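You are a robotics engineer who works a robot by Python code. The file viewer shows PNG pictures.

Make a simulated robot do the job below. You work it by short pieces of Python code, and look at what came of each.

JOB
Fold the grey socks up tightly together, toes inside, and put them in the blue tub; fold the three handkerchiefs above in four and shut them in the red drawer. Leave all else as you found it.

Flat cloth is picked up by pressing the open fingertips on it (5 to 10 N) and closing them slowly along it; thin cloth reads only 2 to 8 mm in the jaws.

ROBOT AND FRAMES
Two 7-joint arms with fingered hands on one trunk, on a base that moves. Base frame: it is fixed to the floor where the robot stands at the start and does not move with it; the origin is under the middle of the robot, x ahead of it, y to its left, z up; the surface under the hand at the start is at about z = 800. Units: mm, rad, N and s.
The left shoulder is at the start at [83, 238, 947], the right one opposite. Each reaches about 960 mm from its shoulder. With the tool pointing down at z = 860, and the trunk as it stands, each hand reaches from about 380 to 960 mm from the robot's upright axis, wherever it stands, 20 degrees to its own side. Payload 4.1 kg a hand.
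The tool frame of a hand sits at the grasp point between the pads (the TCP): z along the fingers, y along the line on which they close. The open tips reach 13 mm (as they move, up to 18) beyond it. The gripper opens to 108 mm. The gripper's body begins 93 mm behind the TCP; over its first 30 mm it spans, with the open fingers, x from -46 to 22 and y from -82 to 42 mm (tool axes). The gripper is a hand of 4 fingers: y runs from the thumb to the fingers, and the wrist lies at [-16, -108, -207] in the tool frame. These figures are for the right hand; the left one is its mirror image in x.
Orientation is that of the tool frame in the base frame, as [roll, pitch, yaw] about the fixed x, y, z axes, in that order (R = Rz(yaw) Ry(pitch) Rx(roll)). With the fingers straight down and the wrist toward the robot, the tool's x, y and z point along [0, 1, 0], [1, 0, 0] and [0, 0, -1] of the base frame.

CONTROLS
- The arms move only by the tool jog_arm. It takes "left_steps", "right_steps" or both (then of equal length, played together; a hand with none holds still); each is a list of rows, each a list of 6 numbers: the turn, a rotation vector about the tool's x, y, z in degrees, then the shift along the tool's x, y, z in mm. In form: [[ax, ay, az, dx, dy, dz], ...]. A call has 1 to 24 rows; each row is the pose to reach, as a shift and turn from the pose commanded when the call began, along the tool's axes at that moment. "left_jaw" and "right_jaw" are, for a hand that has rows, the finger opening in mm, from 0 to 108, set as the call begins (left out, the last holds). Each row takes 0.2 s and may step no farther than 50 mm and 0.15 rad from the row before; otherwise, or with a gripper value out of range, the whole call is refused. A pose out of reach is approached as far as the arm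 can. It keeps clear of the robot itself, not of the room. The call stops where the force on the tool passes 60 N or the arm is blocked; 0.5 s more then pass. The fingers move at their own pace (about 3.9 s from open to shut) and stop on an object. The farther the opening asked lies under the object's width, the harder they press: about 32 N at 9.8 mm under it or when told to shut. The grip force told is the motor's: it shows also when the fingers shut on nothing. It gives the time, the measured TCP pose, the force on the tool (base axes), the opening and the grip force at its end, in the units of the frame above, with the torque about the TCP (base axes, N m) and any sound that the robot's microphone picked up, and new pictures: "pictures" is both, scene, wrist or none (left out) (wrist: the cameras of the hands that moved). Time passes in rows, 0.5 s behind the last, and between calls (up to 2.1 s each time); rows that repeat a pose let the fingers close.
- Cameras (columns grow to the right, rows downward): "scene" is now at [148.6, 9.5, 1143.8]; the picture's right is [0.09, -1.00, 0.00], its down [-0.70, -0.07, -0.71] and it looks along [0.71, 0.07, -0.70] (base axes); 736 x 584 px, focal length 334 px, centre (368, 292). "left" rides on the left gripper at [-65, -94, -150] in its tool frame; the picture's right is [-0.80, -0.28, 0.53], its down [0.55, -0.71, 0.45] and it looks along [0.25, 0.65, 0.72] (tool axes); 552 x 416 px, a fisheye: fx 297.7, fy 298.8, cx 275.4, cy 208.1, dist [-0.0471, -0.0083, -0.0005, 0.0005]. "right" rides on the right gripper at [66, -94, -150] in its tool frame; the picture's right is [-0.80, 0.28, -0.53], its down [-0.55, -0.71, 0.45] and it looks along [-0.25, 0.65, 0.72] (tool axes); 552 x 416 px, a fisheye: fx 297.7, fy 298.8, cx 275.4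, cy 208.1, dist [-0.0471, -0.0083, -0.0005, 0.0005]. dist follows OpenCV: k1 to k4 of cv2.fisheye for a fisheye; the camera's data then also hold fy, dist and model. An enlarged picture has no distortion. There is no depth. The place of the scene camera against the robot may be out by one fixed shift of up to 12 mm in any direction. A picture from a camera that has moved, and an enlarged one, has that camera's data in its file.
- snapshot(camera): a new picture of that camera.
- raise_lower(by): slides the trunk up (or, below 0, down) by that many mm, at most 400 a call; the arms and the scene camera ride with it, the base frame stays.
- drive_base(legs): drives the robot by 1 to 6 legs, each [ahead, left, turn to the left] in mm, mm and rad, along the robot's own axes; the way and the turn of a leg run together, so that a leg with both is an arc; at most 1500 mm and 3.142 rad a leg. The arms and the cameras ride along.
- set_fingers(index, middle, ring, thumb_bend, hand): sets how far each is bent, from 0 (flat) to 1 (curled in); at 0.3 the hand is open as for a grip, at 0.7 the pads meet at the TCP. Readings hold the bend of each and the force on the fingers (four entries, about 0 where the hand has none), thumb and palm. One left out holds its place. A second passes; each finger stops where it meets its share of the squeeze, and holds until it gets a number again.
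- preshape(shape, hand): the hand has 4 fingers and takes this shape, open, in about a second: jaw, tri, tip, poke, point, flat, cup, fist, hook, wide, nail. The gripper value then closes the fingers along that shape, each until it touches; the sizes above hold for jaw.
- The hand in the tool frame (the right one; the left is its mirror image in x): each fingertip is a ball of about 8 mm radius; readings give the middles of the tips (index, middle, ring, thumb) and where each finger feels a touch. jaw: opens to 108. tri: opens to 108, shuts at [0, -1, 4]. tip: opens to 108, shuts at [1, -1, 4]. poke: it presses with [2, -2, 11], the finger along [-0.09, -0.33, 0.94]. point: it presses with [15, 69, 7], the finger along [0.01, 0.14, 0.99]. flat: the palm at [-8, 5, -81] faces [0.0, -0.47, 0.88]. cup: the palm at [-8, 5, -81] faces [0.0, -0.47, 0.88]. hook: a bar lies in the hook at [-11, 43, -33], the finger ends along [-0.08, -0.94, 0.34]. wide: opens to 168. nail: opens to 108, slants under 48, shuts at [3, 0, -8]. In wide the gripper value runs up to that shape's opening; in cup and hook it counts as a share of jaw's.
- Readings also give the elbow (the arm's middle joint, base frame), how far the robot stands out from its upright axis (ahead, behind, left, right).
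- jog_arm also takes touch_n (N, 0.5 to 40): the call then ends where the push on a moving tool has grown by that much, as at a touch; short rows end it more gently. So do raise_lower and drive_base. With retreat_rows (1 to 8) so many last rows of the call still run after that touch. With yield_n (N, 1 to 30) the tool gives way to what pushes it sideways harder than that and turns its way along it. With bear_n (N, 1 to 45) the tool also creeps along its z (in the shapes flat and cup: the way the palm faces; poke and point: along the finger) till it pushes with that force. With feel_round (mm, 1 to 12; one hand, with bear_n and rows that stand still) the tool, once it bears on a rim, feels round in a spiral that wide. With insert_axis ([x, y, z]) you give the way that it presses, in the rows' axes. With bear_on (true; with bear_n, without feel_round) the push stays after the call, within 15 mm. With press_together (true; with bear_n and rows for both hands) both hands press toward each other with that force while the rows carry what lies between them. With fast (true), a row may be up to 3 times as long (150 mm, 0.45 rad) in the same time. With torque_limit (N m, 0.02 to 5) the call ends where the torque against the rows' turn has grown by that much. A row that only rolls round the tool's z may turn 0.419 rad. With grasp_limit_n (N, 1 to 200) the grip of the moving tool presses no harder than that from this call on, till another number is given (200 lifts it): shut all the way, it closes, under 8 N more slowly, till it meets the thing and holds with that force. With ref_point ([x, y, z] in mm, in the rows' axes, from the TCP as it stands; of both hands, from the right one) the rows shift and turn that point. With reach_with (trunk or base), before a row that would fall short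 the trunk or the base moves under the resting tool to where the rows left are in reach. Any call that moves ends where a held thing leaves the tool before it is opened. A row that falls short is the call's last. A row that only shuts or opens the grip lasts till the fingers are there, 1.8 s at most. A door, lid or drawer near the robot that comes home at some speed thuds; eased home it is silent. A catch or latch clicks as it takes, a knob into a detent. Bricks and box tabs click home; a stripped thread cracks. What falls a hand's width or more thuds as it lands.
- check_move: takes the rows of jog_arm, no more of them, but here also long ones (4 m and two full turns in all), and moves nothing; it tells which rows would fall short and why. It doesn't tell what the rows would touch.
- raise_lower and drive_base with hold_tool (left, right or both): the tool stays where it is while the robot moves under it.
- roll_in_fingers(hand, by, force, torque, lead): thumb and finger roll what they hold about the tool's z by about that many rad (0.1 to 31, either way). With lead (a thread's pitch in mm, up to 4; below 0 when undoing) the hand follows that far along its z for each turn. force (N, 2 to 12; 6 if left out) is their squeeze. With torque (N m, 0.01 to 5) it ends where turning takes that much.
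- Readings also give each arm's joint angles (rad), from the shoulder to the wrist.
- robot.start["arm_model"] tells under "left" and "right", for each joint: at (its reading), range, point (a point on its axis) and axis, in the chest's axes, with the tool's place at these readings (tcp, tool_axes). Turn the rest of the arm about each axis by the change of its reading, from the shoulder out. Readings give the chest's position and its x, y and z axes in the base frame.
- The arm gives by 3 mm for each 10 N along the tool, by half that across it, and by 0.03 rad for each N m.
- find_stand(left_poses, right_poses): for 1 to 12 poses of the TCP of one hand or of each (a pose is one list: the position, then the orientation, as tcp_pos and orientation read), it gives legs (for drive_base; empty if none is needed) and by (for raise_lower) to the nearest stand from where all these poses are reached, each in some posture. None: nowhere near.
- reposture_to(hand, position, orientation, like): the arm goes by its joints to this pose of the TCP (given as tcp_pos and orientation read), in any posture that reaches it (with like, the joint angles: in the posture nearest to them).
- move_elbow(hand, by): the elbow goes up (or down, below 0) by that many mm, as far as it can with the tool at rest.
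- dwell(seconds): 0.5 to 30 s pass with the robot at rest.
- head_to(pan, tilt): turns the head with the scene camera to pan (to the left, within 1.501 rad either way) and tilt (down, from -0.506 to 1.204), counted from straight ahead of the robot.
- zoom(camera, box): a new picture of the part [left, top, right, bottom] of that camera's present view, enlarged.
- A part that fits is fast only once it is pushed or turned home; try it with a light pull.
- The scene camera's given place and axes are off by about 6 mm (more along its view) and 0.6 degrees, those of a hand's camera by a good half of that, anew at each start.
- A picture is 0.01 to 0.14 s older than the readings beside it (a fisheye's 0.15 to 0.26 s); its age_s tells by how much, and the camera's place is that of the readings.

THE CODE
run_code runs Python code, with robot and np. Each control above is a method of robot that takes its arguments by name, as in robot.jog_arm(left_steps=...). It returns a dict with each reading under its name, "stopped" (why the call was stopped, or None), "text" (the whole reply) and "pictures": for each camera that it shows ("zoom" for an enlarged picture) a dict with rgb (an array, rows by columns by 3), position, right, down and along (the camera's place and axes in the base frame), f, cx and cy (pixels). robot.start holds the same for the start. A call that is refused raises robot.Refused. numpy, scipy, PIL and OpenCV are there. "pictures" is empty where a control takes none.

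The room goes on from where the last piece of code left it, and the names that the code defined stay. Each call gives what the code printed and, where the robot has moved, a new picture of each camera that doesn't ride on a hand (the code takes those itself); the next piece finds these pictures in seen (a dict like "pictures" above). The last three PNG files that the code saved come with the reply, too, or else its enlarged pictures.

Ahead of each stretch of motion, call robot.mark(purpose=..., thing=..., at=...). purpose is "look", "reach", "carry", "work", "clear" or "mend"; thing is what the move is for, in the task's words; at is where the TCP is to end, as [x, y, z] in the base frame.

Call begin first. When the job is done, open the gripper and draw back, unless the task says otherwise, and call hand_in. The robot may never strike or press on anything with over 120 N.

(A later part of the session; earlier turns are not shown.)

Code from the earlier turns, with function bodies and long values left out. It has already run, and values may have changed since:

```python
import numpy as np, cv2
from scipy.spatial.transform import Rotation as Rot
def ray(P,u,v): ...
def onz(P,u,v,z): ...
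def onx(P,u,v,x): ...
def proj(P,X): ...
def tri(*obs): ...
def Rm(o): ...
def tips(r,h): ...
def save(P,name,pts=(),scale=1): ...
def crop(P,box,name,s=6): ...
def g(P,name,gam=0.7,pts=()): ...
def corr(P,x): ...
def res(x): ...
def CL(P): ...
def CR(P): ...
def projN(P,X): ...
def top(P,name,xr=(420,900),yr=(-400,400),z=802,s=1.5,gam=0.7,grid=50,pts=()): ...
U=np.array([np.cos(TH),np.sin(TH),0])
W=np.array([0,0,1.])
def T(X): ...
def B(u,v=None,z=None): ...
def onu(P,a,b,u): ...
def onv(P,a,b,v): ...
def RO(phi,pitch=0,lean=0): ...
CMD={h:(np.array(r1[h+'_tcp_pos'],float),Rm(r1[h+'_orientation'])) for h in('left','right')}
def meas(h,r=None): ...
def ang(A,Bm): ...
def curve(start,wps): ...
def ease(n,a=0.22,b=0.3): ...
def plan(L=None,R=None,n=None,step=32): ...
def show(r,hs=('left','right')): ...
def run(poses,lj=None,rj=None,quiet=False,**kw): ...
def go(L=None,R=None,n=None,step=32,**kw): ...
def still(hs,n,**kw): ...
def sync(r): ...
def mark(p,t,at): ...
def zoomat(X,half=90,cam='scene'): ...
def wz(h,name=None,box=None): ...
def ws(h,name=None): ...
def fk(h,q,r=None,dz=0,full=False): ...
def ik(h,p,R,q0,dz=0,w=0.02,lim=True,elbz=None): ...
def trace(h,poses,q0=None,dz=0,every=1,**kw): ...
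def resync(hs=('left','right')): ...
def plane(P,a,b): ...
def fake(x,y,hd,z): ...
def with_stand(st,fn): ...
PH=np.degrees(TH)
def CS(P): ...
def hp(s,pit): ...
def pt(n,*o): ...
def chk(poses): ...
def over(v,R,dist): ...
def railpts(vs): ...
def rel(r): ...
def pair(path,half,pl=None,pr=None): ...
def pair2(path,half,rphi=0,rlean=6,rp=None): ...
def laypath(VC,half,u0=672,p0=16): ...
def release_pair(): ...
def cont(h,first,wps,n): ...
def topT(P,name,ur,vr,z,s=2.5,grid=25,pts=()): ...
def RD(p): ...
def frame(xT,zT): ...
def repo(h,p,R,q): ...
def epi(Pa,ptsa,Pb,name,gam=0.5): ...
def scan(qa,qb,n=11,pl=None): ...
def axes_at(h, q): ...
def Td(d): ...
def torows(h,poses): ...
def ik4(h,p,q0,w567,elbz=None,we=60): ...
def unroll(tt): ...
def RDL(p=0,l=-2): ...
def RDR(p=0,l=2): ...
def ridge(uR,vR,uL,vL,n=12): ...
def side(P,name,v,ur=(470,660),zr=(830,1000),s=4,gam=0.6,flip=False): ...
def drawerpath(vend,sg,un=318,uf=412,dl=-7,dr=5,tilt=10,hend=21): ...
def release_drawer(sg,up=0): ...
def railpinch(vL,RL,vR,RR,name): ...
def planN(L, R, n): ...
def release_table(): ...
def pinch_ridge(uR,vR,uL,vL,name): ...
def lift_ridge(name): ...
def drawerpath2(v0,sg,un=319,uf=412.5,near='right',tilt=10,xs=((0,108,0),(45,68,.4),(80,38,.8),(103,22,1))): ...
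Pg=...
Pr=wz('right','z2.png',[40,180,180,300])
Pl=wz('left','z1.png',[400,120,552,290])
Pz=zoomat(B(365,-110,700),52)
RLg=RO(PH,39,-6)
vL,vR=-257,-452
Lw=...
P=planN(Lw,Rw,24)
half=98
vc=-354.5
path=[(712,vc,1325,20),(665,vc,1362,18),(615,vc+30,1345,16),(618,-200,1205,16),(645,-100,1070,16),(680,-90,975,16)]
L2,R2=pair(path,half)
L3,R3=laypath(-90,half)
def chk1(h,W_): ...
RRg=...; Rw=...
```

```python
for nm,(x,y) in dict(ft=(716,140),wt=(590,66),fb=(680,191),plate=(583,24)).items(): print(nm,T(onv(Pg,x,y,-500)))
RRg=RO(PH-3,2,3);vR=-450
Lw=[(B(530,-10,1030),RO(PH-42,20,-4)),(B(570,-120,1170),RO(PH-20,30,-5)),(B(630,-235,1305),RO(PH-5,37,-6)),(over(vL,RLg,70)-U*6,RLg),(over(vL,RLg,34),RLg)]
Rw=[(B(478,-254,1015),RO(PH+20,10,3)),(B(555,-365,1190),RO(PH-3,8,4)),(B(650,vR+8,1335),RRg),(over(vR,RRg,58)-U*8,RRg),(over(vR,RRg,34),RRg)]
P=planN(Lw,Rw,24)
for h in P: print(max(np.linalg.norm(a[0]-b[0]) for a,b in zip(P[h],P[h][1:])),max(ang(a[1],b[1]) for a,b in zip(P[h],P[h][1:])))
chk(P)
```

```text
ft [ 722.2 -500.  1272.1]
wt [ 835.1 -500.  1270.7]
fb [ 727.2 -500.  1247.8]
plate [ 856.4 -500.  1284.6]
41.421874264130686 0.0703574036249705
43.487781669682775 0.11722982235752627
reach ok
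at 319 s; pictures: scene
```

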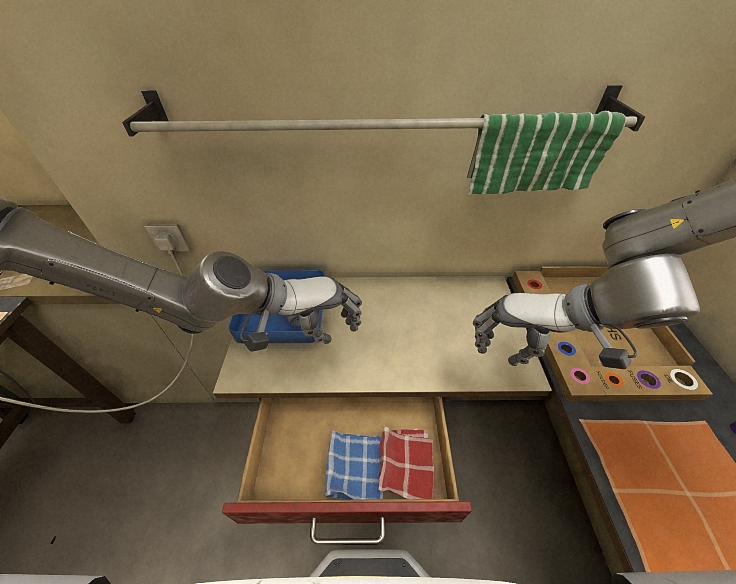

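```python
mark('reach','green handkerchief',P['left'][-1][0])
r=run(P,lj=38,rj=38);resync()
ZL=wz('left');g(ZL,'a.png',pts=railpts([-233,-243,-253,-263]));ZR=wz('right');g(ZR,'b.png',pts=railpts([-440,-450,-460,-470,-480,-500]))
g(zoomat(B(730,-370,1260),100),'c.png')
for h in('left','right'):print(h,[T(t) for t in tips(r,h)])
```

```text
t 323.9 stopped: None
left tcp [733.3, -185.2, 1287.5] F [1.8, 0.1, -4.4] open 38.1 grip 0.0 ff [0.1, 0.0, 0.0, 0.0, 0.1, 0.0] elb [404.0, 149.0, 1465.0] 
   q [2.1, 0.284, -1.803, 1.548, 0.698, -1.264, 2.114]
right tcp [770.1, -385.1, 1295.6] F [-0.2, -2.3, 2.8] open 38.8 grip 0.0 ff [0.0, 0.1, 0.0, 0.1, 0.1, 0.0] elb [341.0, -520.0, 1433.0] 
   q [1.806, 1.361, -1.581, 1.129, -1.333, 1.082, -2.922]
  * left joints allow a turn about the tool's z of [1.92, -0.698]
  * right joints allow a turn about the tool's z of [1.92, 0.0]
left [array([ 735.6, -259.3, 1301.1]), array([ 737.1, -242.1, 1300.2]), array([ 736.3, -223.2, 1302.4]), array([ 695. , -250.1, 1267.9])]
right [array([ 758.9, -445.6, 1293. ]), array([ 758.7, -465.4, 1291.9]), array([ 757.4, -483.4, 1294.5]), array([ 704.9, -453.9, 1291.3])]
at 324 s; pictures: scene, a.png, b.png, c.png
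```

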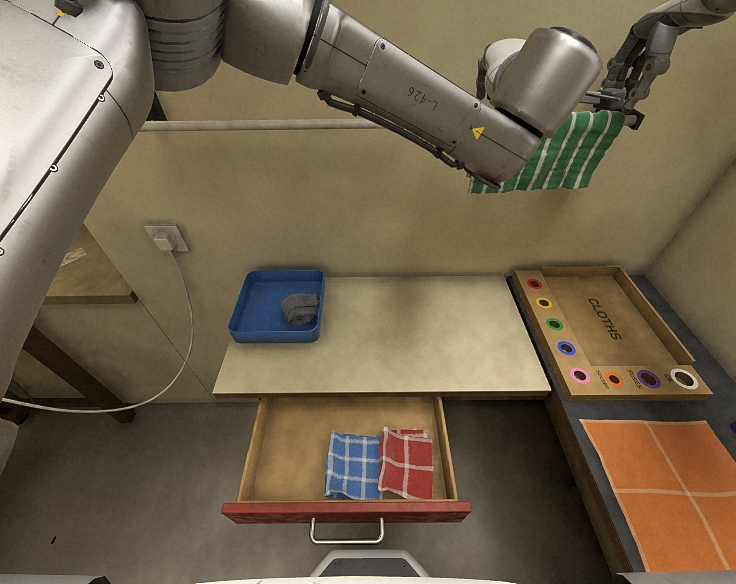

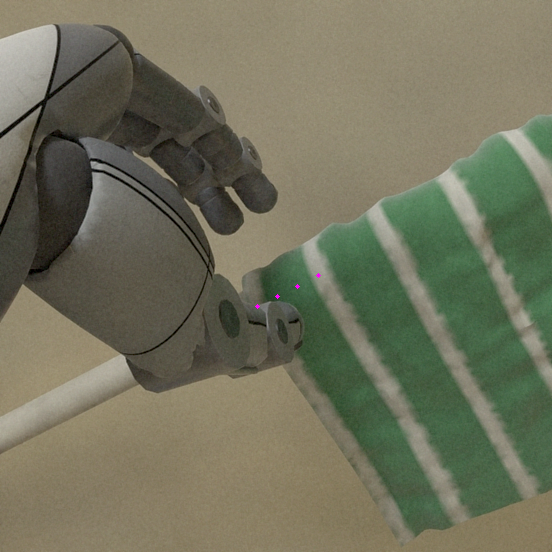

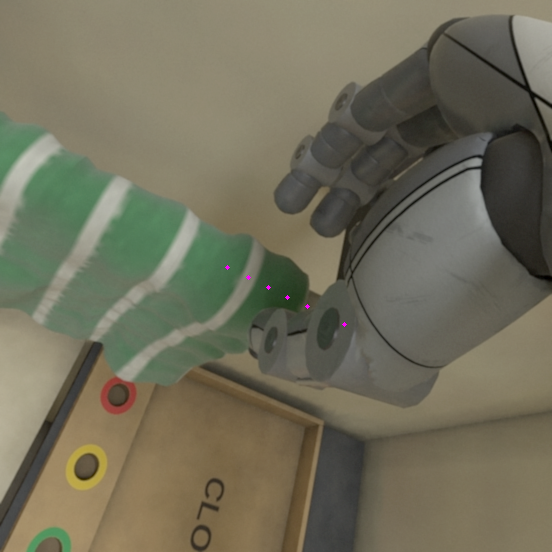

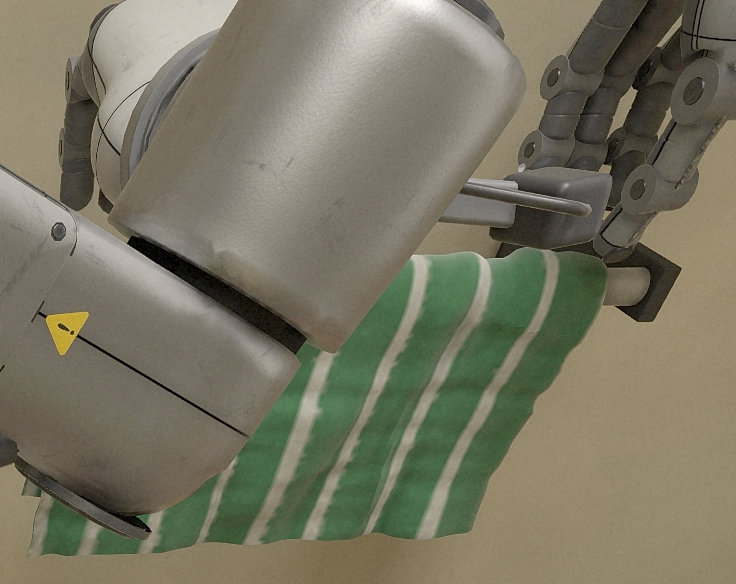

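```python
vR=-451
ok=chk({'left':[(over(vL,RLg,3),RLg),(over(vL,RLg,24),RLg)]+L2+L3,'right':[(over(vR,RRg,3),RRg),(over(vR,RRg,24),RRg)]+R2+R3})
if ok:
    r=railpinch(vL,RLg,vR,RRg,'green handkerchief')
    wz('left','a.png');wz('right','b.png');g(zoomat(B(730,-370,1240),100),'c.png')
```

```text
reach ok
t 326.2 stopped: None
left tcp [753.4, -188.0, 1263.3] F [-0.2, -0.5, -2.9] open 38.1 grip 0.1 ff [0.0, 0.1, 0.0, 0.0, 0.1, 0.1] elb [411.0, 140.0, 1445.0] 
   q [2.061, 0.246, -1.838, 1.473, 0.668, -1.22, 2.124]
right tcp [771.7, -381.8, 1263.8] F [2.0, -2.8, 3.4] open 38.8 grip 0.0 ff [0.0, 0.0, 0.0, 0.0, 0.0, 0.1] elb [342.0, -525.0, 1422.0] 
   q [1.759, 1.368, -1.583, 1.178, -1.353, 1.025, -2.887]
  * left joints allow a turn about the tool's z of [2.094, -0.698]
  * right joints allow a turn about the tool's z of [1.92, 0.0]
t 329.7 stopped: None
left tcp [754.0, -187.2, 1264.1] F [-0.6, -0.3, -2.6] open 8.2 grip 8.1 ff [1.0, 0.0, 0.3, 0.1, 0.3, 0.0] elb [411.0, 141.0, 1446.0] 
   q [2.063, 0.248, -1.836, 1.475, 0.668, -1.222, 2.124]
right tcp [773.4, -381.3, 1264.2] F [5.5, -3.4, 3.3] open 9.2 grip 8.0 ff [2.1, 0.0, 1.3, 0.1, 1.0, 0.1] elb [341.9, -524.0, 1422.0] 
   q [1.759, 1.367, -1.583, 1.175, -1.353, 1.023, -2.89]
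  * left_mean force [-0.23, -0.11, -2.8]
  * left_touch [[-9.4, 7.4, 4.6], None, [27.5, 7.0, 0.3], None]
  * right_mean force [4.09, -3.21, 3.79]
  * right_touch [[9.1, 6.7, 5.7], None, [-27.7, 9.1, 0.8], [-0.4, -7.9, 4.4]]
  * left joints allow a turn about the tool's z of [2.094, -0.698]
  * right joints allow a turn about the tool's z of [1.92, 0.0]
left [[11.8, -265.1, 9.1], [14.3, -246.9, 6.9], [11.9, -226.8, 9.7], [-12.1, -255.0, -11.1]]
right [[14.2, -442.0, -1.6], [16.2, -461.0, -1.9], [14.2, -478.9, 1.8], [-15.2, -448.6, -0.2]]
t 333.8 stopped: None
left tcp [740.5, -186.3, 1279.3] F [-1.0, -1.2, -4.3] open 5.4 grip 8.3 ff [0.1, 0.1, 0.1, 0.0, 0.1, 0.1] elb [407.0, 147.0, 1457.0] 
   q [2.084, 0.272, -1.81, 1.522, 0.686, -1.251, 2.114]
right tcp [771.3, -383.3, 1284.1] F [-1.8, -1.0, 2.0] open 5.4 grip 7.8 ff [0.1, 0.0, 0.0, 0.1, 0.0, 0.0] elb [342.0, -522.0, 1428.0] 
   q [1.784, 1.361, -1.571, 1.145, -1.346, 1.066, -2.908]
  * left_mean force [-0.29, -1.36, -4.31]
  * right_mean force [-1.71, -0.92, 1.99]
  * left joints allow a turn about the tool's z of [2.094, -0.698]
  * right joints allow a turn about the tool's z of [1.92, 0.0]
left [[-6.8, -261.4, 20.1], [-6.1, -242.8, 19.3], [-7.3, -225.0, 21.1], [-18.5, -254.4, 13.5]]
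right [[5.9, -444.5, 21.5], [5.7, -462.9, 21.0], [5.2, -479.1, 21.4], [-8.9, -450.7, 21.8]]
at 334 s; pictures: scene, a.png, b.png, c.png
```

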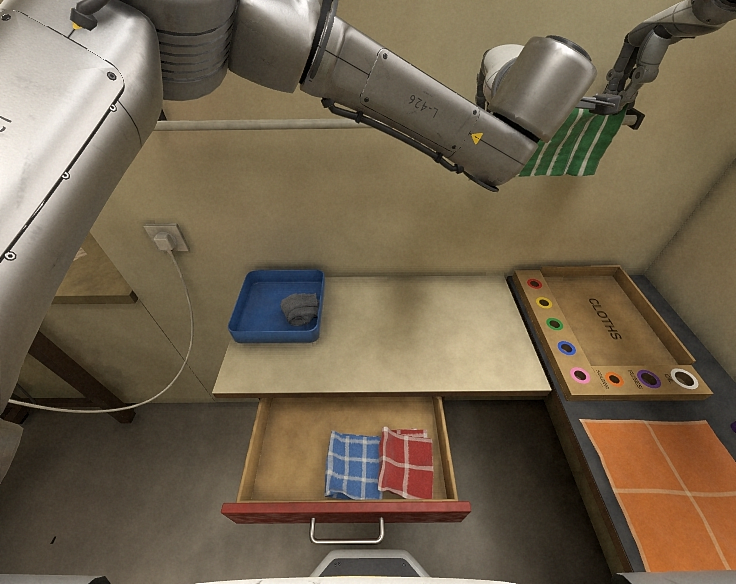

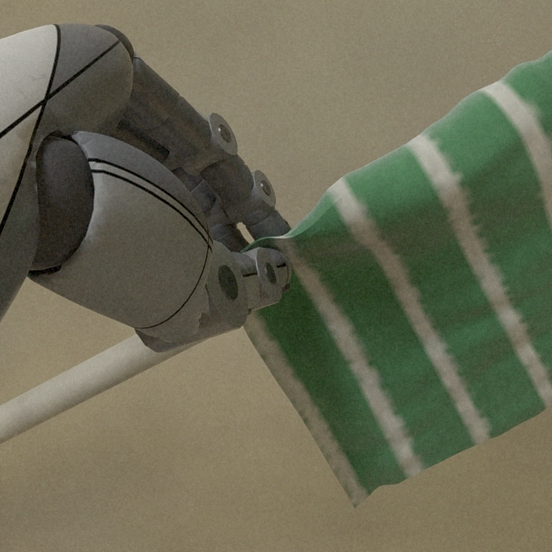

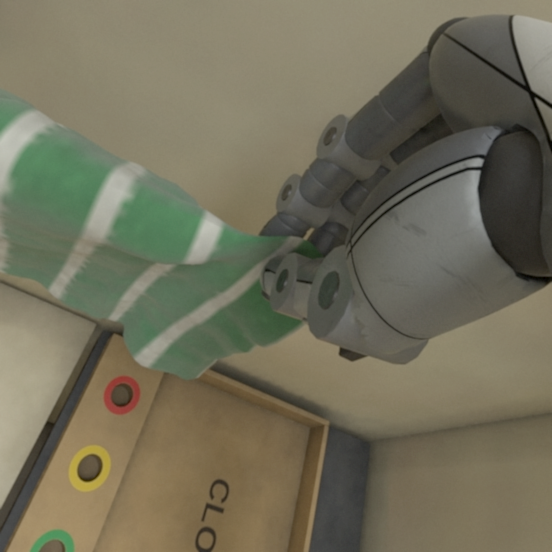

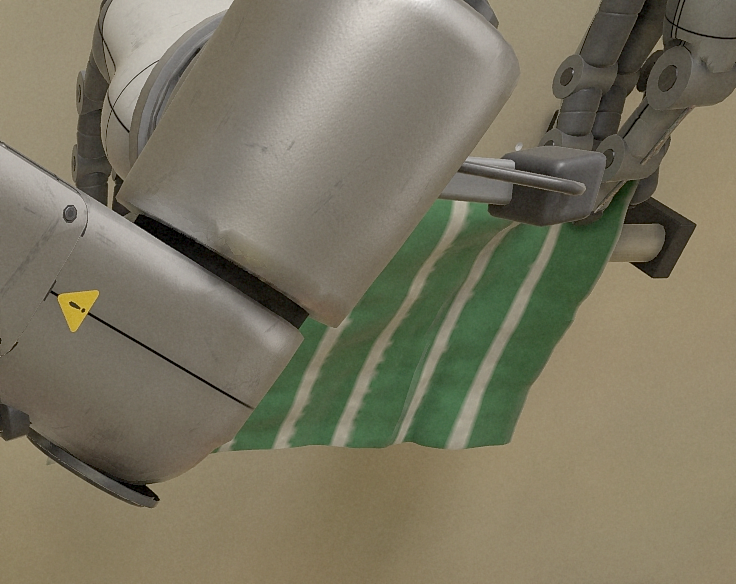

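```python
resync()
a=T(CMD['left'][0]);b=T(CMD['right'][0]);vc=(a[1]+b[1])/2;print(a,b,(a[1]-b[1])/2,vc)
half=98.5;VC=-90
L=[(B(706,vc+half,1323),RO(PH,30,-6)),(B(663,vc+half+4,1360),RO(PH,22,-6)),(B(615,vc+half+35,1343),RO(PH,18,-6)),(B(618,-200+half,1205),RO(PH,16,-6)),(B(645,VC-8+half,1070),RO(PH,16,-6))]
R=[(B(713,vc-half,1325),RO(PH-3,9,4)),(B(665,vc-half+4,1362),RO(PH-2,16,6)),(B(615,vc-half+35,1343),RO(PH,16,6)),(B(618,-200-half,1205),RO(PH,16,6)),(B(645,VC-8-half,1070),RO(PH,16,6))]
P=planN(L,R,24)
print([round(np.linalg.norm(a[0]-b[0])) for a,b in zip(P['left'],P['right'])],max(np.linalg.norm(a[0]-b[0]) for a,b in zip(P['left'],P['left'][1:])))
mark('carry','green handkerchief',P['left'][-1][0])
if chk(P):
    r=run(P,lj=0,rj=0,grasp_limit_n=20);resync()
    Pz=zoomat(B(645,-98,1010),90); g(Pz,'z0.png')
    Pl=wz('left','z1.png',[200,120,520,361]);Pr=wz('right','z2.png',[32,120,352,361])
```

```text
[ 720.4 -253.  1279.3] [ 733.6 -452.2 1284.5] 99.58636645276009 -352.6241992173422
[199, 198, 197, 197, 197, 197, 197, 197, 197, 197, 197, 197, 197, 197, 197, 197, 197, 197, 197, 197, 197, 197, 197, 197] 29.538743239939983
reach ok
t 340.0 stopped: None
left tcp [641.5, 57.8, 1069.0] F [0.1, 0.0, -1.7] open 0.7 grip 19.8 ff [0.0, 0.0, 0.1, 0.0, 0.0, 0.0] elb [398.0, 383.0, 1379.0] 
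   q [1.726, 0.81, -1.92, 2.147, 0.473, -1.192, 2.183]
right tcp [660.5, -135.6, 1070.1] F [0.8, -1.8, 2.0] open 0.0 grip 19.8 ff [0.0, 0.0, 0.1, 0.1, 0.0, 0.0] elb [406.0, -478.0, 1374.0] 
   q [1.599, 1.15, -1.571, 2.021, -2.407, 1.004, -1.532]
  * left joints allow a turn about the tool's z of [6.283, -1.396]
  * right joints allow a turn about the tool's z of [5.411, -0.698]
at 340 s; pictures: scene, z0.png, z1.png, z2.png
```

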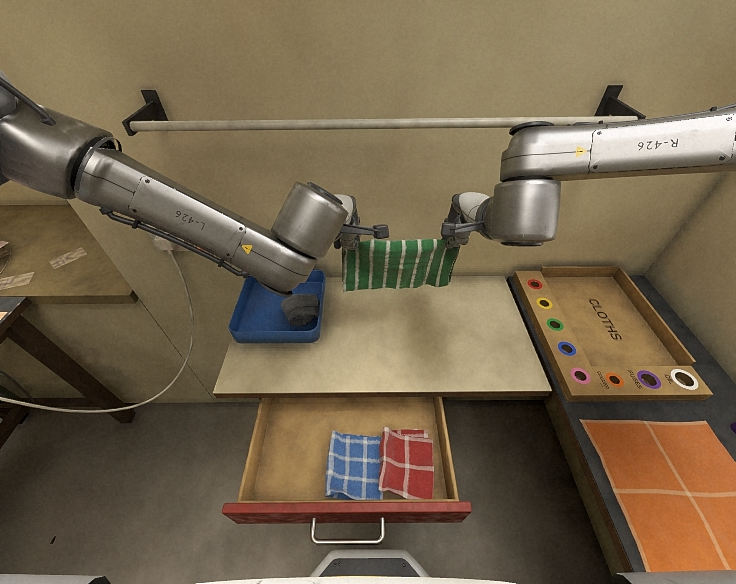

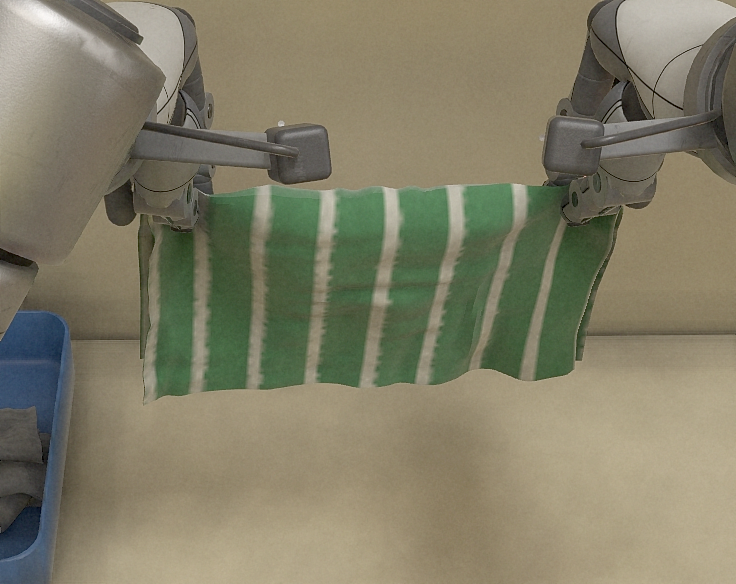

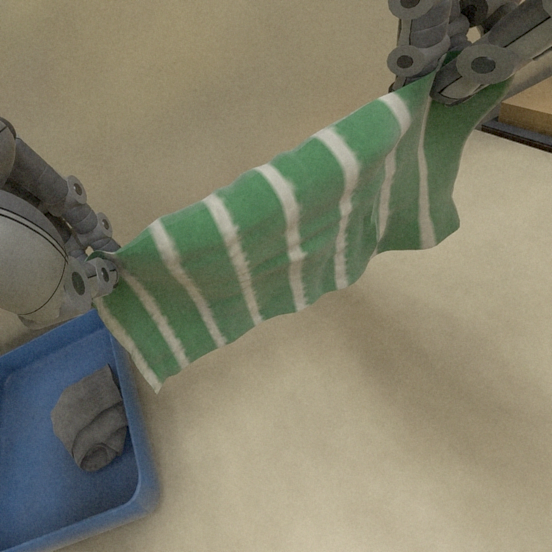

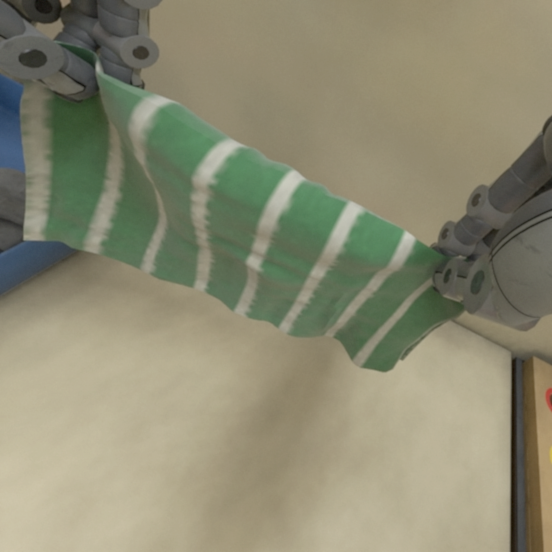

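```python
L3,R3=laypath(VC,half)
pre_L=[(B(680,VC+half,975),RO(PH,16,-6)),L3[-1],(B(486,VC+half,832),L3[-1][1]),(B(492,15,870),RO(PH-15,10,-6)),(B(525,5,910),RDL()),(B(526,-90,812),RDL()),(B(510,-90,960),RDL())]
pre_R=[(B(680,VC-half,975),RO(PH,16,6)),R3[-1],(B(486,VC-half,832),R3[-1][1]),(B(492,-190,870),RO(PH+15,2,6)),(B(618,-190,910),RDR()),(B(620,-90,812),RDR()),(B(604,-90,960),RDR())]
def chk2(L,R):
    c=robot.check_move(left_steps=torows('left',L),right_steps=torows('right',R));t=[l for l in c['text'].split('\n') if 'fall short' in l];return 'ok' if not t else [x[:200] for x in t]
for dz,dv,pr,yr in [(0,0,0,0),(200,0,0,0),(100,0,0,0),(0,-60,0,0),(0,-100,0,0),(0,0,15,0),(0,0,25,0),(0,0,0,-15),(0,0,-15,0)]:
    v0=198+dv
    L_,R_=drawerpath2(v0,-1,near='left')
    L_=[(B(386,100+dv,955),RDL(0,-1)),(B(320.5,v0-6,890),RDL(0,0))]+L_
    R_=[(B(480,112+dv,955),RDR(0,1)),(B(414,v0+6,890),RDR(0,0))]+R_
    R_=[(p+W*dz,Rot.from_euler('z',yr,degrees=True).as_matrix()@R@Rot.from_euler('x',-pr*(1 if i<3 else .5 if i==3 else 0),degrees=True).as_matrix()) for i,(p,R) in enumerate(R_)]
    L_=[(p+W*dz,R) for p,R in L_]
    print(dz,dv,pr,yr,chk2(pre_L+L_,pre_R+R_))
```

```text
0 0 0 0 ["right hand would fall short: row 9, 10 (row 9: the arm would meet the robot's body; short by 54.0 mm and 0.0 rad; another posture of the arm reaches the last pose; with reach_with the robot looks for "]
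200 0 0 0 ["right hand would fall short: row 9, 10, 11 (row 9: the arm would meet the robot's body; short by 87.0 mm and 0.0 rad; another posture of the arm reaches the last pose; with reach_with the robot looks "]
100 0 0 0 ["right hand would fall short: row 9, 10 (row 9: the arm would meet the robot's body; short by 87.0 mm and 0.0 rad; another posture of the arm reaches the last pose; with reach_with the robot looks for "]
0 -60 0 0 ok
0 -100 0 0 ok
0 0 15 0 ok
0 0 25 0 ok
0 0 0 -15 ok
0 0 -15 0 ["right hand would fall short: row 8, 9, 10, 11 (row 8: the arm would meet the robot's body; short by 71.0 mm and 0.07 rad; another posture of the arm reaches the last pose; with reach_with the robot lo"]
at 340 s; pictures: scene
```

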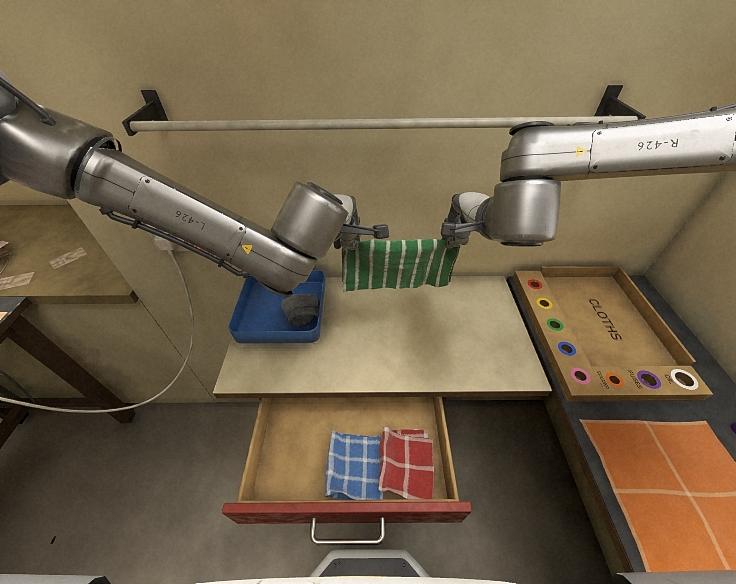

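```python
L_,R_=laypath(VC,half)
L_=[(B(680,VC+half,975),RO(PH,16,-6))]+L_;R_=[(B(680,VC-half,975),RO(PH,16,6))]+R_
P=planN(L_,R_,20)
mark('work','green handkerchief: lay it folded in half',L_[-1][0])
if chk(P):
    r=run(P);resync()
    Pz=zoomat(B(570,-90,810),90); g(Pz,'z0.png')
    Pl=wz('left','z1.png',[200,120,520,361]);Pr=wz('right','z2.png',[32,120,352,361])
```

```text
reach ok
t 344.5 stopped: None
left tcp [525.3, 55.4, 820.4] F [1.7, 0.9, -1.6] open 0.7 grip 20.6 ff [0.1, 0.0, 0.0, 0.0, 0.0, 0.0] elb [401.0, 364.0, 1171.0] 
   q [1.234, 0.585, -2.108, 2.03, -0.023, -1.407, 2.41]
right tcp [543.6, -137.9, 820.7] F [-1.2, -1.6, 1.9] open 0.0 grip 20.5 ff [0.1, 0.0, 0.1, 0.0, 0.1, 0.0] elb [426.0, -460.0, 1218.0] 
   q [1.178, 0.944, -1.667, 2.025, -2.747, 1.049, -1.307]
  * left joints allow a turn about the tool's z of [6.283, -1.222]
  * right joints allow a turn about the tool's z of [6.109, -2.269]
at 345 s; pictures: scene, z0.png, z1.png, z2.png
```

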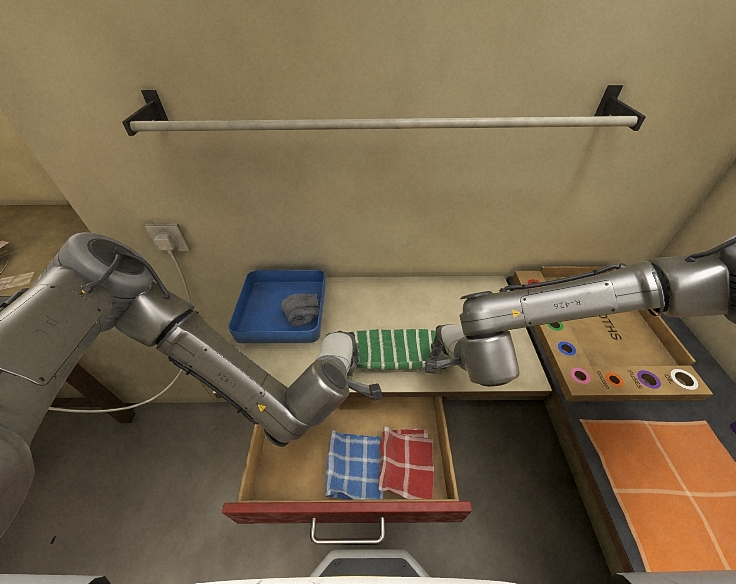

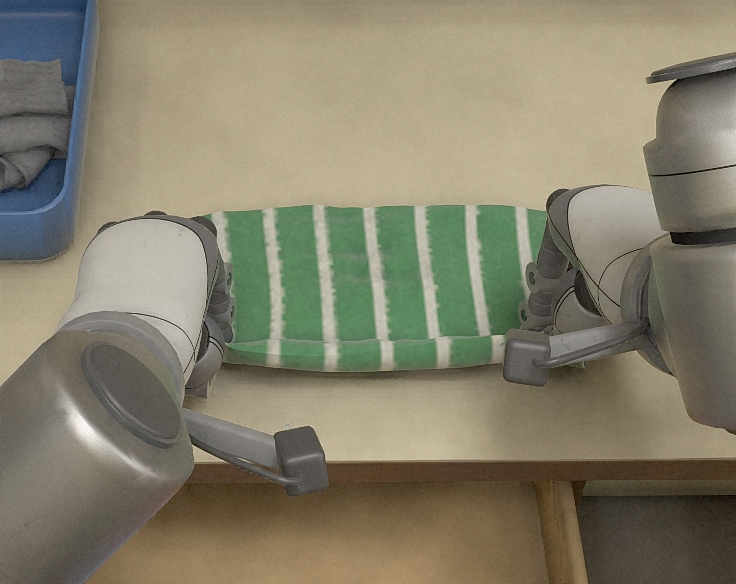

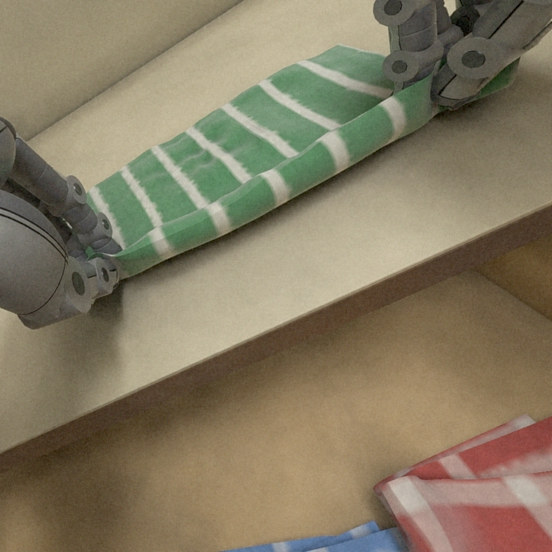

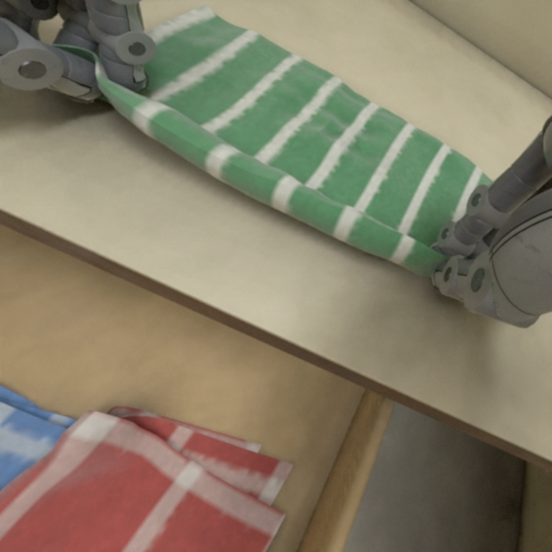

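```python
rp={}
for h in('left','right'):
    p,R=CMD[h];rp[h]=[(p-U*x+W*z,R) for x,z in[(2,0),(7,0),(14,0),(21,0),(28,1),(34,2),(39,5),(42,11)]]
PL=cont('left',rp['left'],[(B(488,15,870),RO(PH-15,10,-6)),(B(503,20,912),RO(PH-55,4,-4)),(B(522,15,910),RDL())],16)
PR=cont('right',rp['right'],[(B(494,-190,870),RO(PH+15,2,6)),(B(555,-192,912),RO(PH+55,0,4)),(B(615,-185,910),RDR())],16)
P={'left':PL,'right':PR}
mark('clear','green handkerchief',P['right'][-1][0])
if chk(P):
    r=run(P,lj=44,rj=44);resync()
    Pz=zoomat(B(570,-90,810),90); g(Pz,'z0.png')
    Pl=wz('left','z1.png',[180,170,420,351])
    Pr=wz('right','z2.png',[92,150,332,331])
```

```text
reach ok
t 349.8 stopped: None
left tcp [517.7, 61.6, 909.8] F [-0.8, 1.1, -1.4] open 45.2 grip 0.1 ff [0.0, 0.0, 0.1, 0.0, 0.0, 0.0] elb [398.0, 401.0, 1330.0] 
   q [1.602, 0.806, -2.175, 1.761, -0.321, 0.267, 1.653]
right tcp [629.1, -128.0, 910.3] F [-0.8, -0.3, 0.9] open 42.8 grip 0.1 ff [0.1, 0.1, 0.0, 0.0, 0.0, 0.1] elb [475.0, -293.0, 1396.0] 
   q [1.843, 0.623, -2.478, 1.391, -2.779, -0.668, -1.925]
  * left joints allow a turn about the tool's z of [6.283, -2.618]
  * right joints allow a turn about the tool's z of [6.283, -0.524]
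at 350 s; pictures: scene, z0.png, z1.png, z2.png
```

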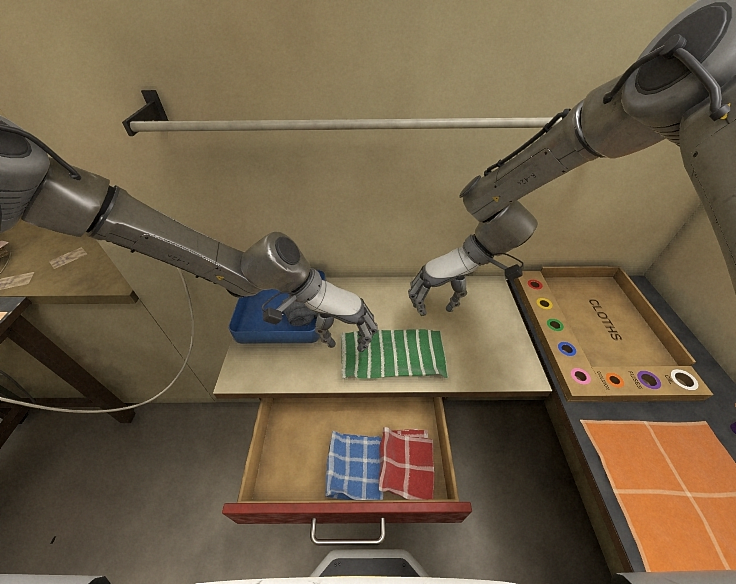

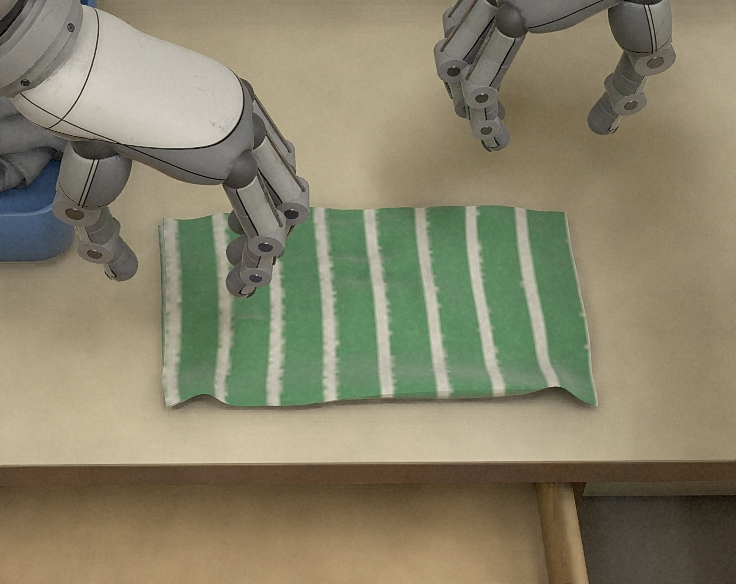

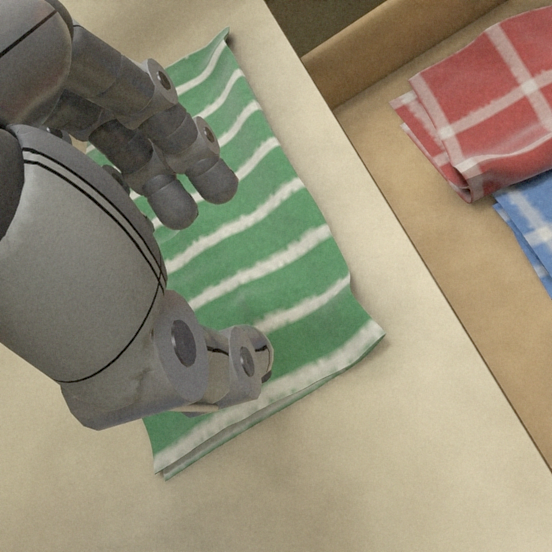

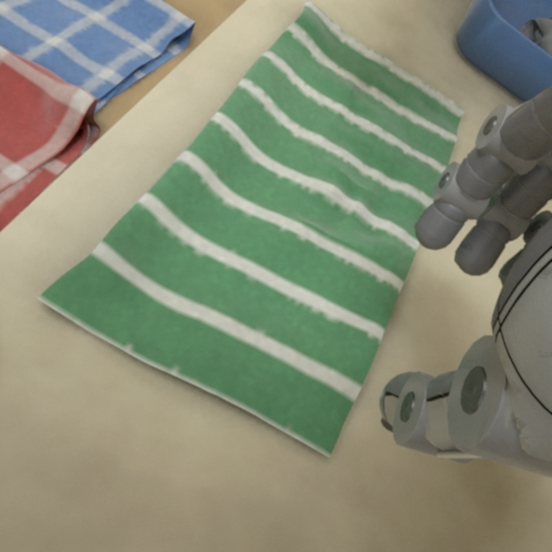

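```python
for nm,(x,y) in dict(FL=(161,220),NL=(166,407),NR=(597,406),FR=(566,212),Fm=(369,209),Nm=(386,399),Lm=(162,305),Rm=(582,300)).items():
    print(nm,T(onz(Pz,x,y,803)))
pt('crease mid',(Pz,386,396),(Pr,217,116),(Pl,298,183))
```

```text
FL [629.6  35.4 803. ]
NL [502.1  26.1 803. ]
NR [ 501.  -209.8  803. ]
FR [ 633.5 -213.3  803. ]
Fm [636.9 -92.5 803. ]
Nm [506.1 -94.7 803. ]
Lm [568.1  31.7 803. ]
Rm [ 569.5 -212.8  803. ]
crease mid [505.  -85.7 795.5] [11.4, 4.7, 9.9]
at 350 s; pictures: none, as the robot has not moved
```

```python
r=pinch_ridge(614,-89,520,-92,'green handkerchief')
Pz=zoomat(B(570,-90,810),80); g(Pz,'z0.png')
Pl=wz('left','z1.png');Pr=wz('right','z2.png')
```

```text
reach ok
t 352.3 stopped: None
left tcp [526.4, -45.6, 812.9] F [-1.9, 1.5, 4.0] open 51.7 grip 0.1 ff [0.0, 0.0, 0.0, 0.1, 0.1, 0.0] elb [436.0, 302.0, 1239.0] 
   q [1.457, 0.471, -2.149, 1.501, -0.248, 0.169, 1.651]
right tcp [620.5, -32.3, 813.6] F [0.8, -1.4, 6.7] open 51.0 grip 0.1 ff [0.0, 0.0, 0.1, 0.1, 0.0, 0.0] elb [491.0, -222.0, 1307.0] 
   q [1.672, 0.382, -2.409, 1.197, -2.737, -0.562, -1.897]
  * left joints allow a turn about the tool's z of [1.222, -2.967]
  * right joints allow a turn about the tool's z of [1.396, -0.698]
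left [array([ 511.1, -127.7,  809.4]), array([ 530.4, -126.8,  808.3]), array([ 548.3, -126.7,  811.3]), array([522.8, -59.1, 809.3])]
right [array([606.2, -55.5, 810.4]), array([625.1, -55.7, 810.3]), array([641.3, -54.9, 812.6]), array([ 618. , -123. ,  810.6])]
t 357.8 stopped: None
left tcp [527.2, -52.5, 813.5] F [-0.7, 4.1, 6.0] open 0.0 grip 20.1 ff [0.1, 0.0, 0.0, 0.0, 0.1, 0.0] elb [438.0, 295.0, 1239.0] 
   q [1.463, 0.454, -2.152, 1.489, -0.239, 0.168, 1.656]
right tcp [620.0, -28.0, 814.2] F [0.1, -4.7, 7.9] open 0.0 grip 19.7 ff [0.0, 0.0, 0.0, 0.0, 0.1, 0.0] elb [490.0, -217.0, 1307.0] 
   q [1.674, 0.37, -2.41, 1.19, -2.737, -0.562, -1.887]
  * left_mean force [-0.6, 4.0, 6.44]
  * right_mean force [-0.07, -4.71, 7.96]
  * left joints allow a turn about the tool's z of [1.047, -2.967]
  * right joints allow a turn about the tool's z of [1.222, -0.698]
left [ 520.2 -101.   811.7] [array([ 510.4, -100.6,  811.2]), array([ 528.6, -102.1,  809.2]), array([ 548. , -100.8,  813. ]), array([520.1, -86.3, 810.9])]
right [614.9 -83.7 811.8] [array([607.8, -81.6, 809.7]), array([625.1, -79.9, 810.2]), array([641.9, -83.9, 812.6]), array([614.5, -97. , 809.7])]
at 358 s; pictures: scene, z0.png, z1.png, z2.png
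```

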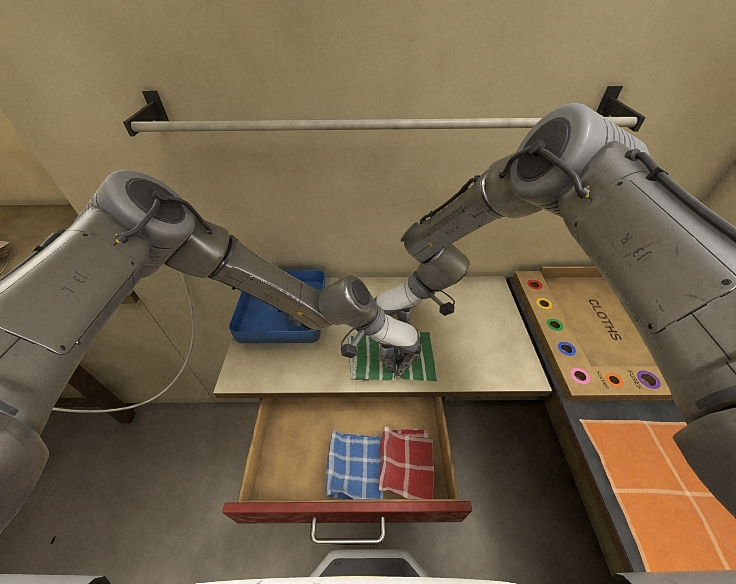

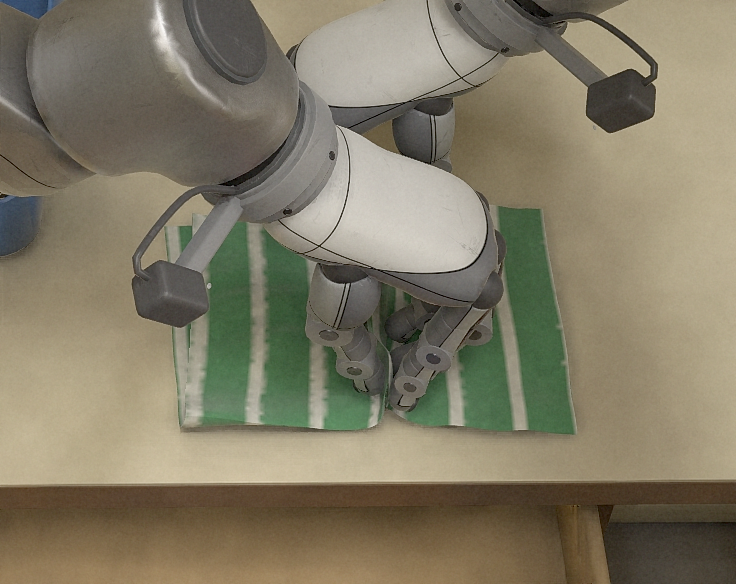

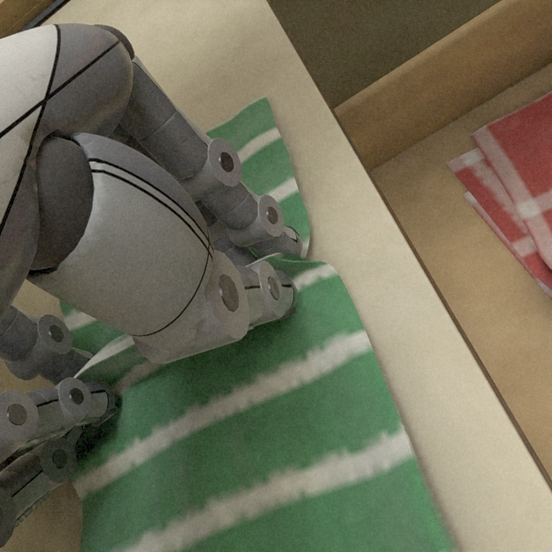

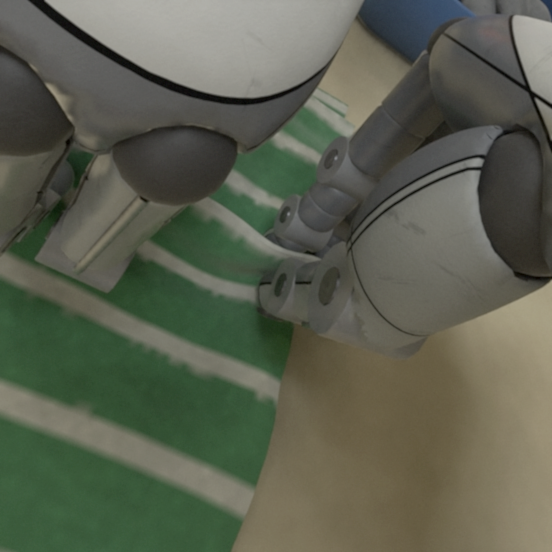

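```python
a=T(CMD['left'][0]);b=T(CMD['right'][0]);vm=(a[1]+b[1])/2
P=planN([(B(a[0],a[1],835),RDL()),(B(a[0]-1,vm-7,872),RDL())],[(B(b[0],b[1],835),RDR()),(B(b[0]-1,vm+7,872),RDR())],7)
mark('work','green handkerchief: lift the ridge',P['right'][-1][0])
r=run(P);resync()
Pz=zoomat(B(570,-90,830),70); g(Pz,'z0.png')
Pl=wz('left','z1.png',[110,220,370,416]);Pr=wz('right','z2.png',[130,190,410,401])
```

```text
t 359.7 stopped: None
left tcp [526.0, -50.3, 870.4] F [-1.4, 2.1, -4.3] open 0.0 grip 19.5 ff [0.0, 0.1, 0.0, 0.1, 0.1, 0.0] elb [439.0, 302.0, 1294.0] 
   q [1.59, 0.511, -2.168, 1.611, -0.22, 0.168, 1.71]
right tcp [618.5, -29.4, 872.0] F [-1.3, -1.6, -0.1] open 0.0 grip 19.8 ff [0.0, 0.1, 0.0, 0.0, 0.0, 0.0] elb [484.0, -224.0, 1362.0] 
   q [1.801, 0.428, -2.424, 1.314, -2.714, -0.564, -1.864]
  * left joints allow a turn about the tool's z of [1.047, -2.618]
  * right joints allow a turn about the tool's z of [1.222, -0.873]
at 360 s; pictures: scene, z0.png, z1.png, z2.png
```

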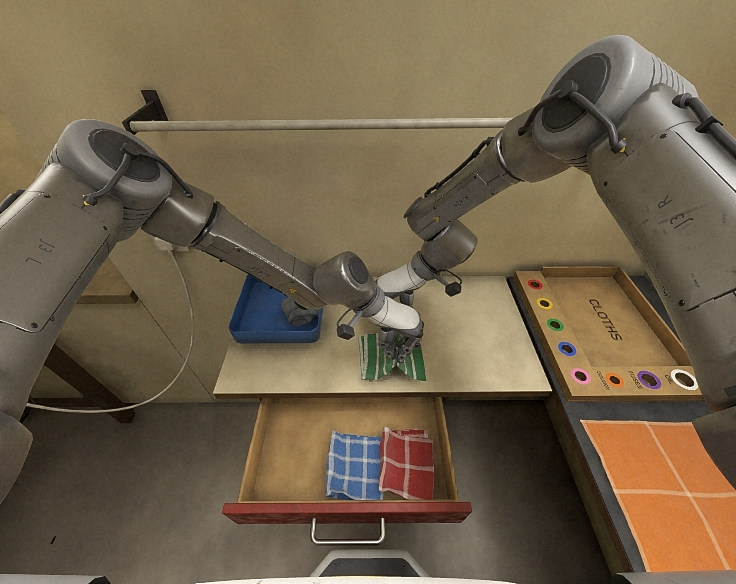

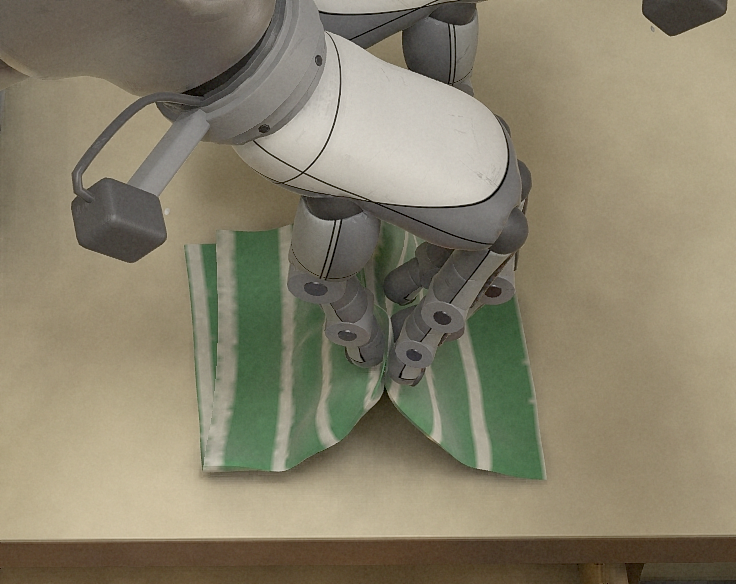

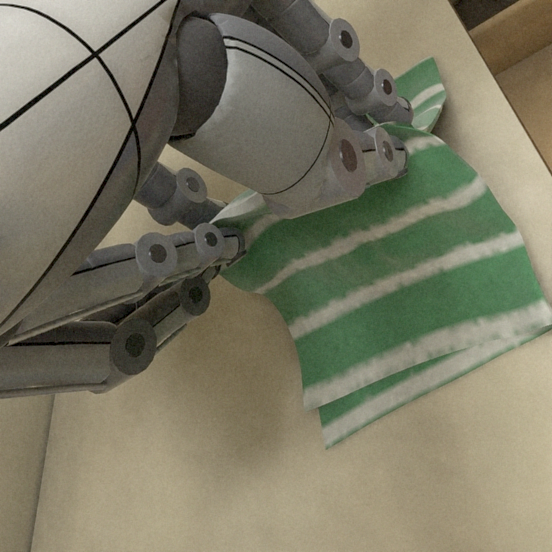

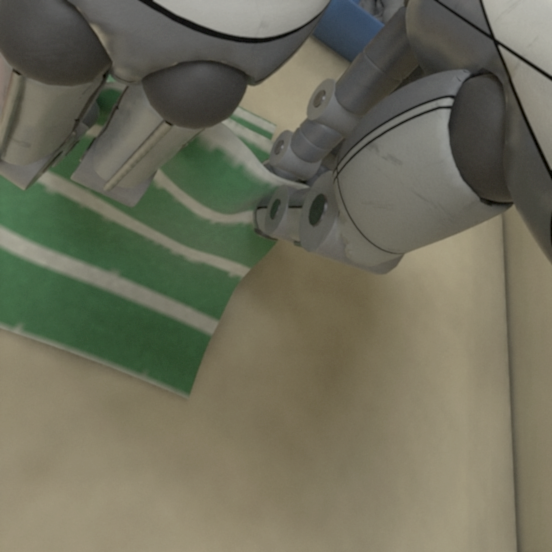

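```python
P=planN([(B(a[0]-3,vm-7,915),RDL()),(B(a[0]-20,vm-7+6,962),RDL())],[(B(b[0]-3,vm+7,915),RDR()),(B(b[0]-20,vm+7+6,962),RDR())],8)
mark('work','green handkerchief: lift the ridge',P['right'][-1][0])
if chk(P):
    r=run(P);resync()
    Pz=zoomat(B(545,-85,900),60); g(Pz,'z0.png')
    Pl=wz('left','z1.png',[140,220,400,416]);Pr=wz('right','z2.png',[110,170,340,343])
```

```text
reach ok
t 361.8 stopped: None
left tcp [506.9, -47.2, 961.2] F [-0.4, 1.0, -3.6] open 0.0 grip 20.6 ff [0.0, 0.0, 0.0, 0.0, 0.0, 0.0] elb [426.0, 311.0, 1380.0] 
   q [1.792, 0.606, -2.192, 1.805, -0.19, 0.164, 1.792]
right tcp [599.0, -24.6, 961.7] F [-0.3, -2.6, 1.7] open 0.0 grip 20.3 ff [0.0, 0.0, 0.0, 0.1, 0.1, 0.0] elb [459.0, -227.0, 1446.0] 
   q [2.011, 0.494, -2.445, 1.501, -2.679, -0.565, -1.812]
  * left joints allow a turn about the tool's z of [1.047, -2.094]
  * right joints allow a turn about the tool's z of [1.222, -0.873]
at 362 s; pictures: scene, z0.png, z1.png, z2.png
```

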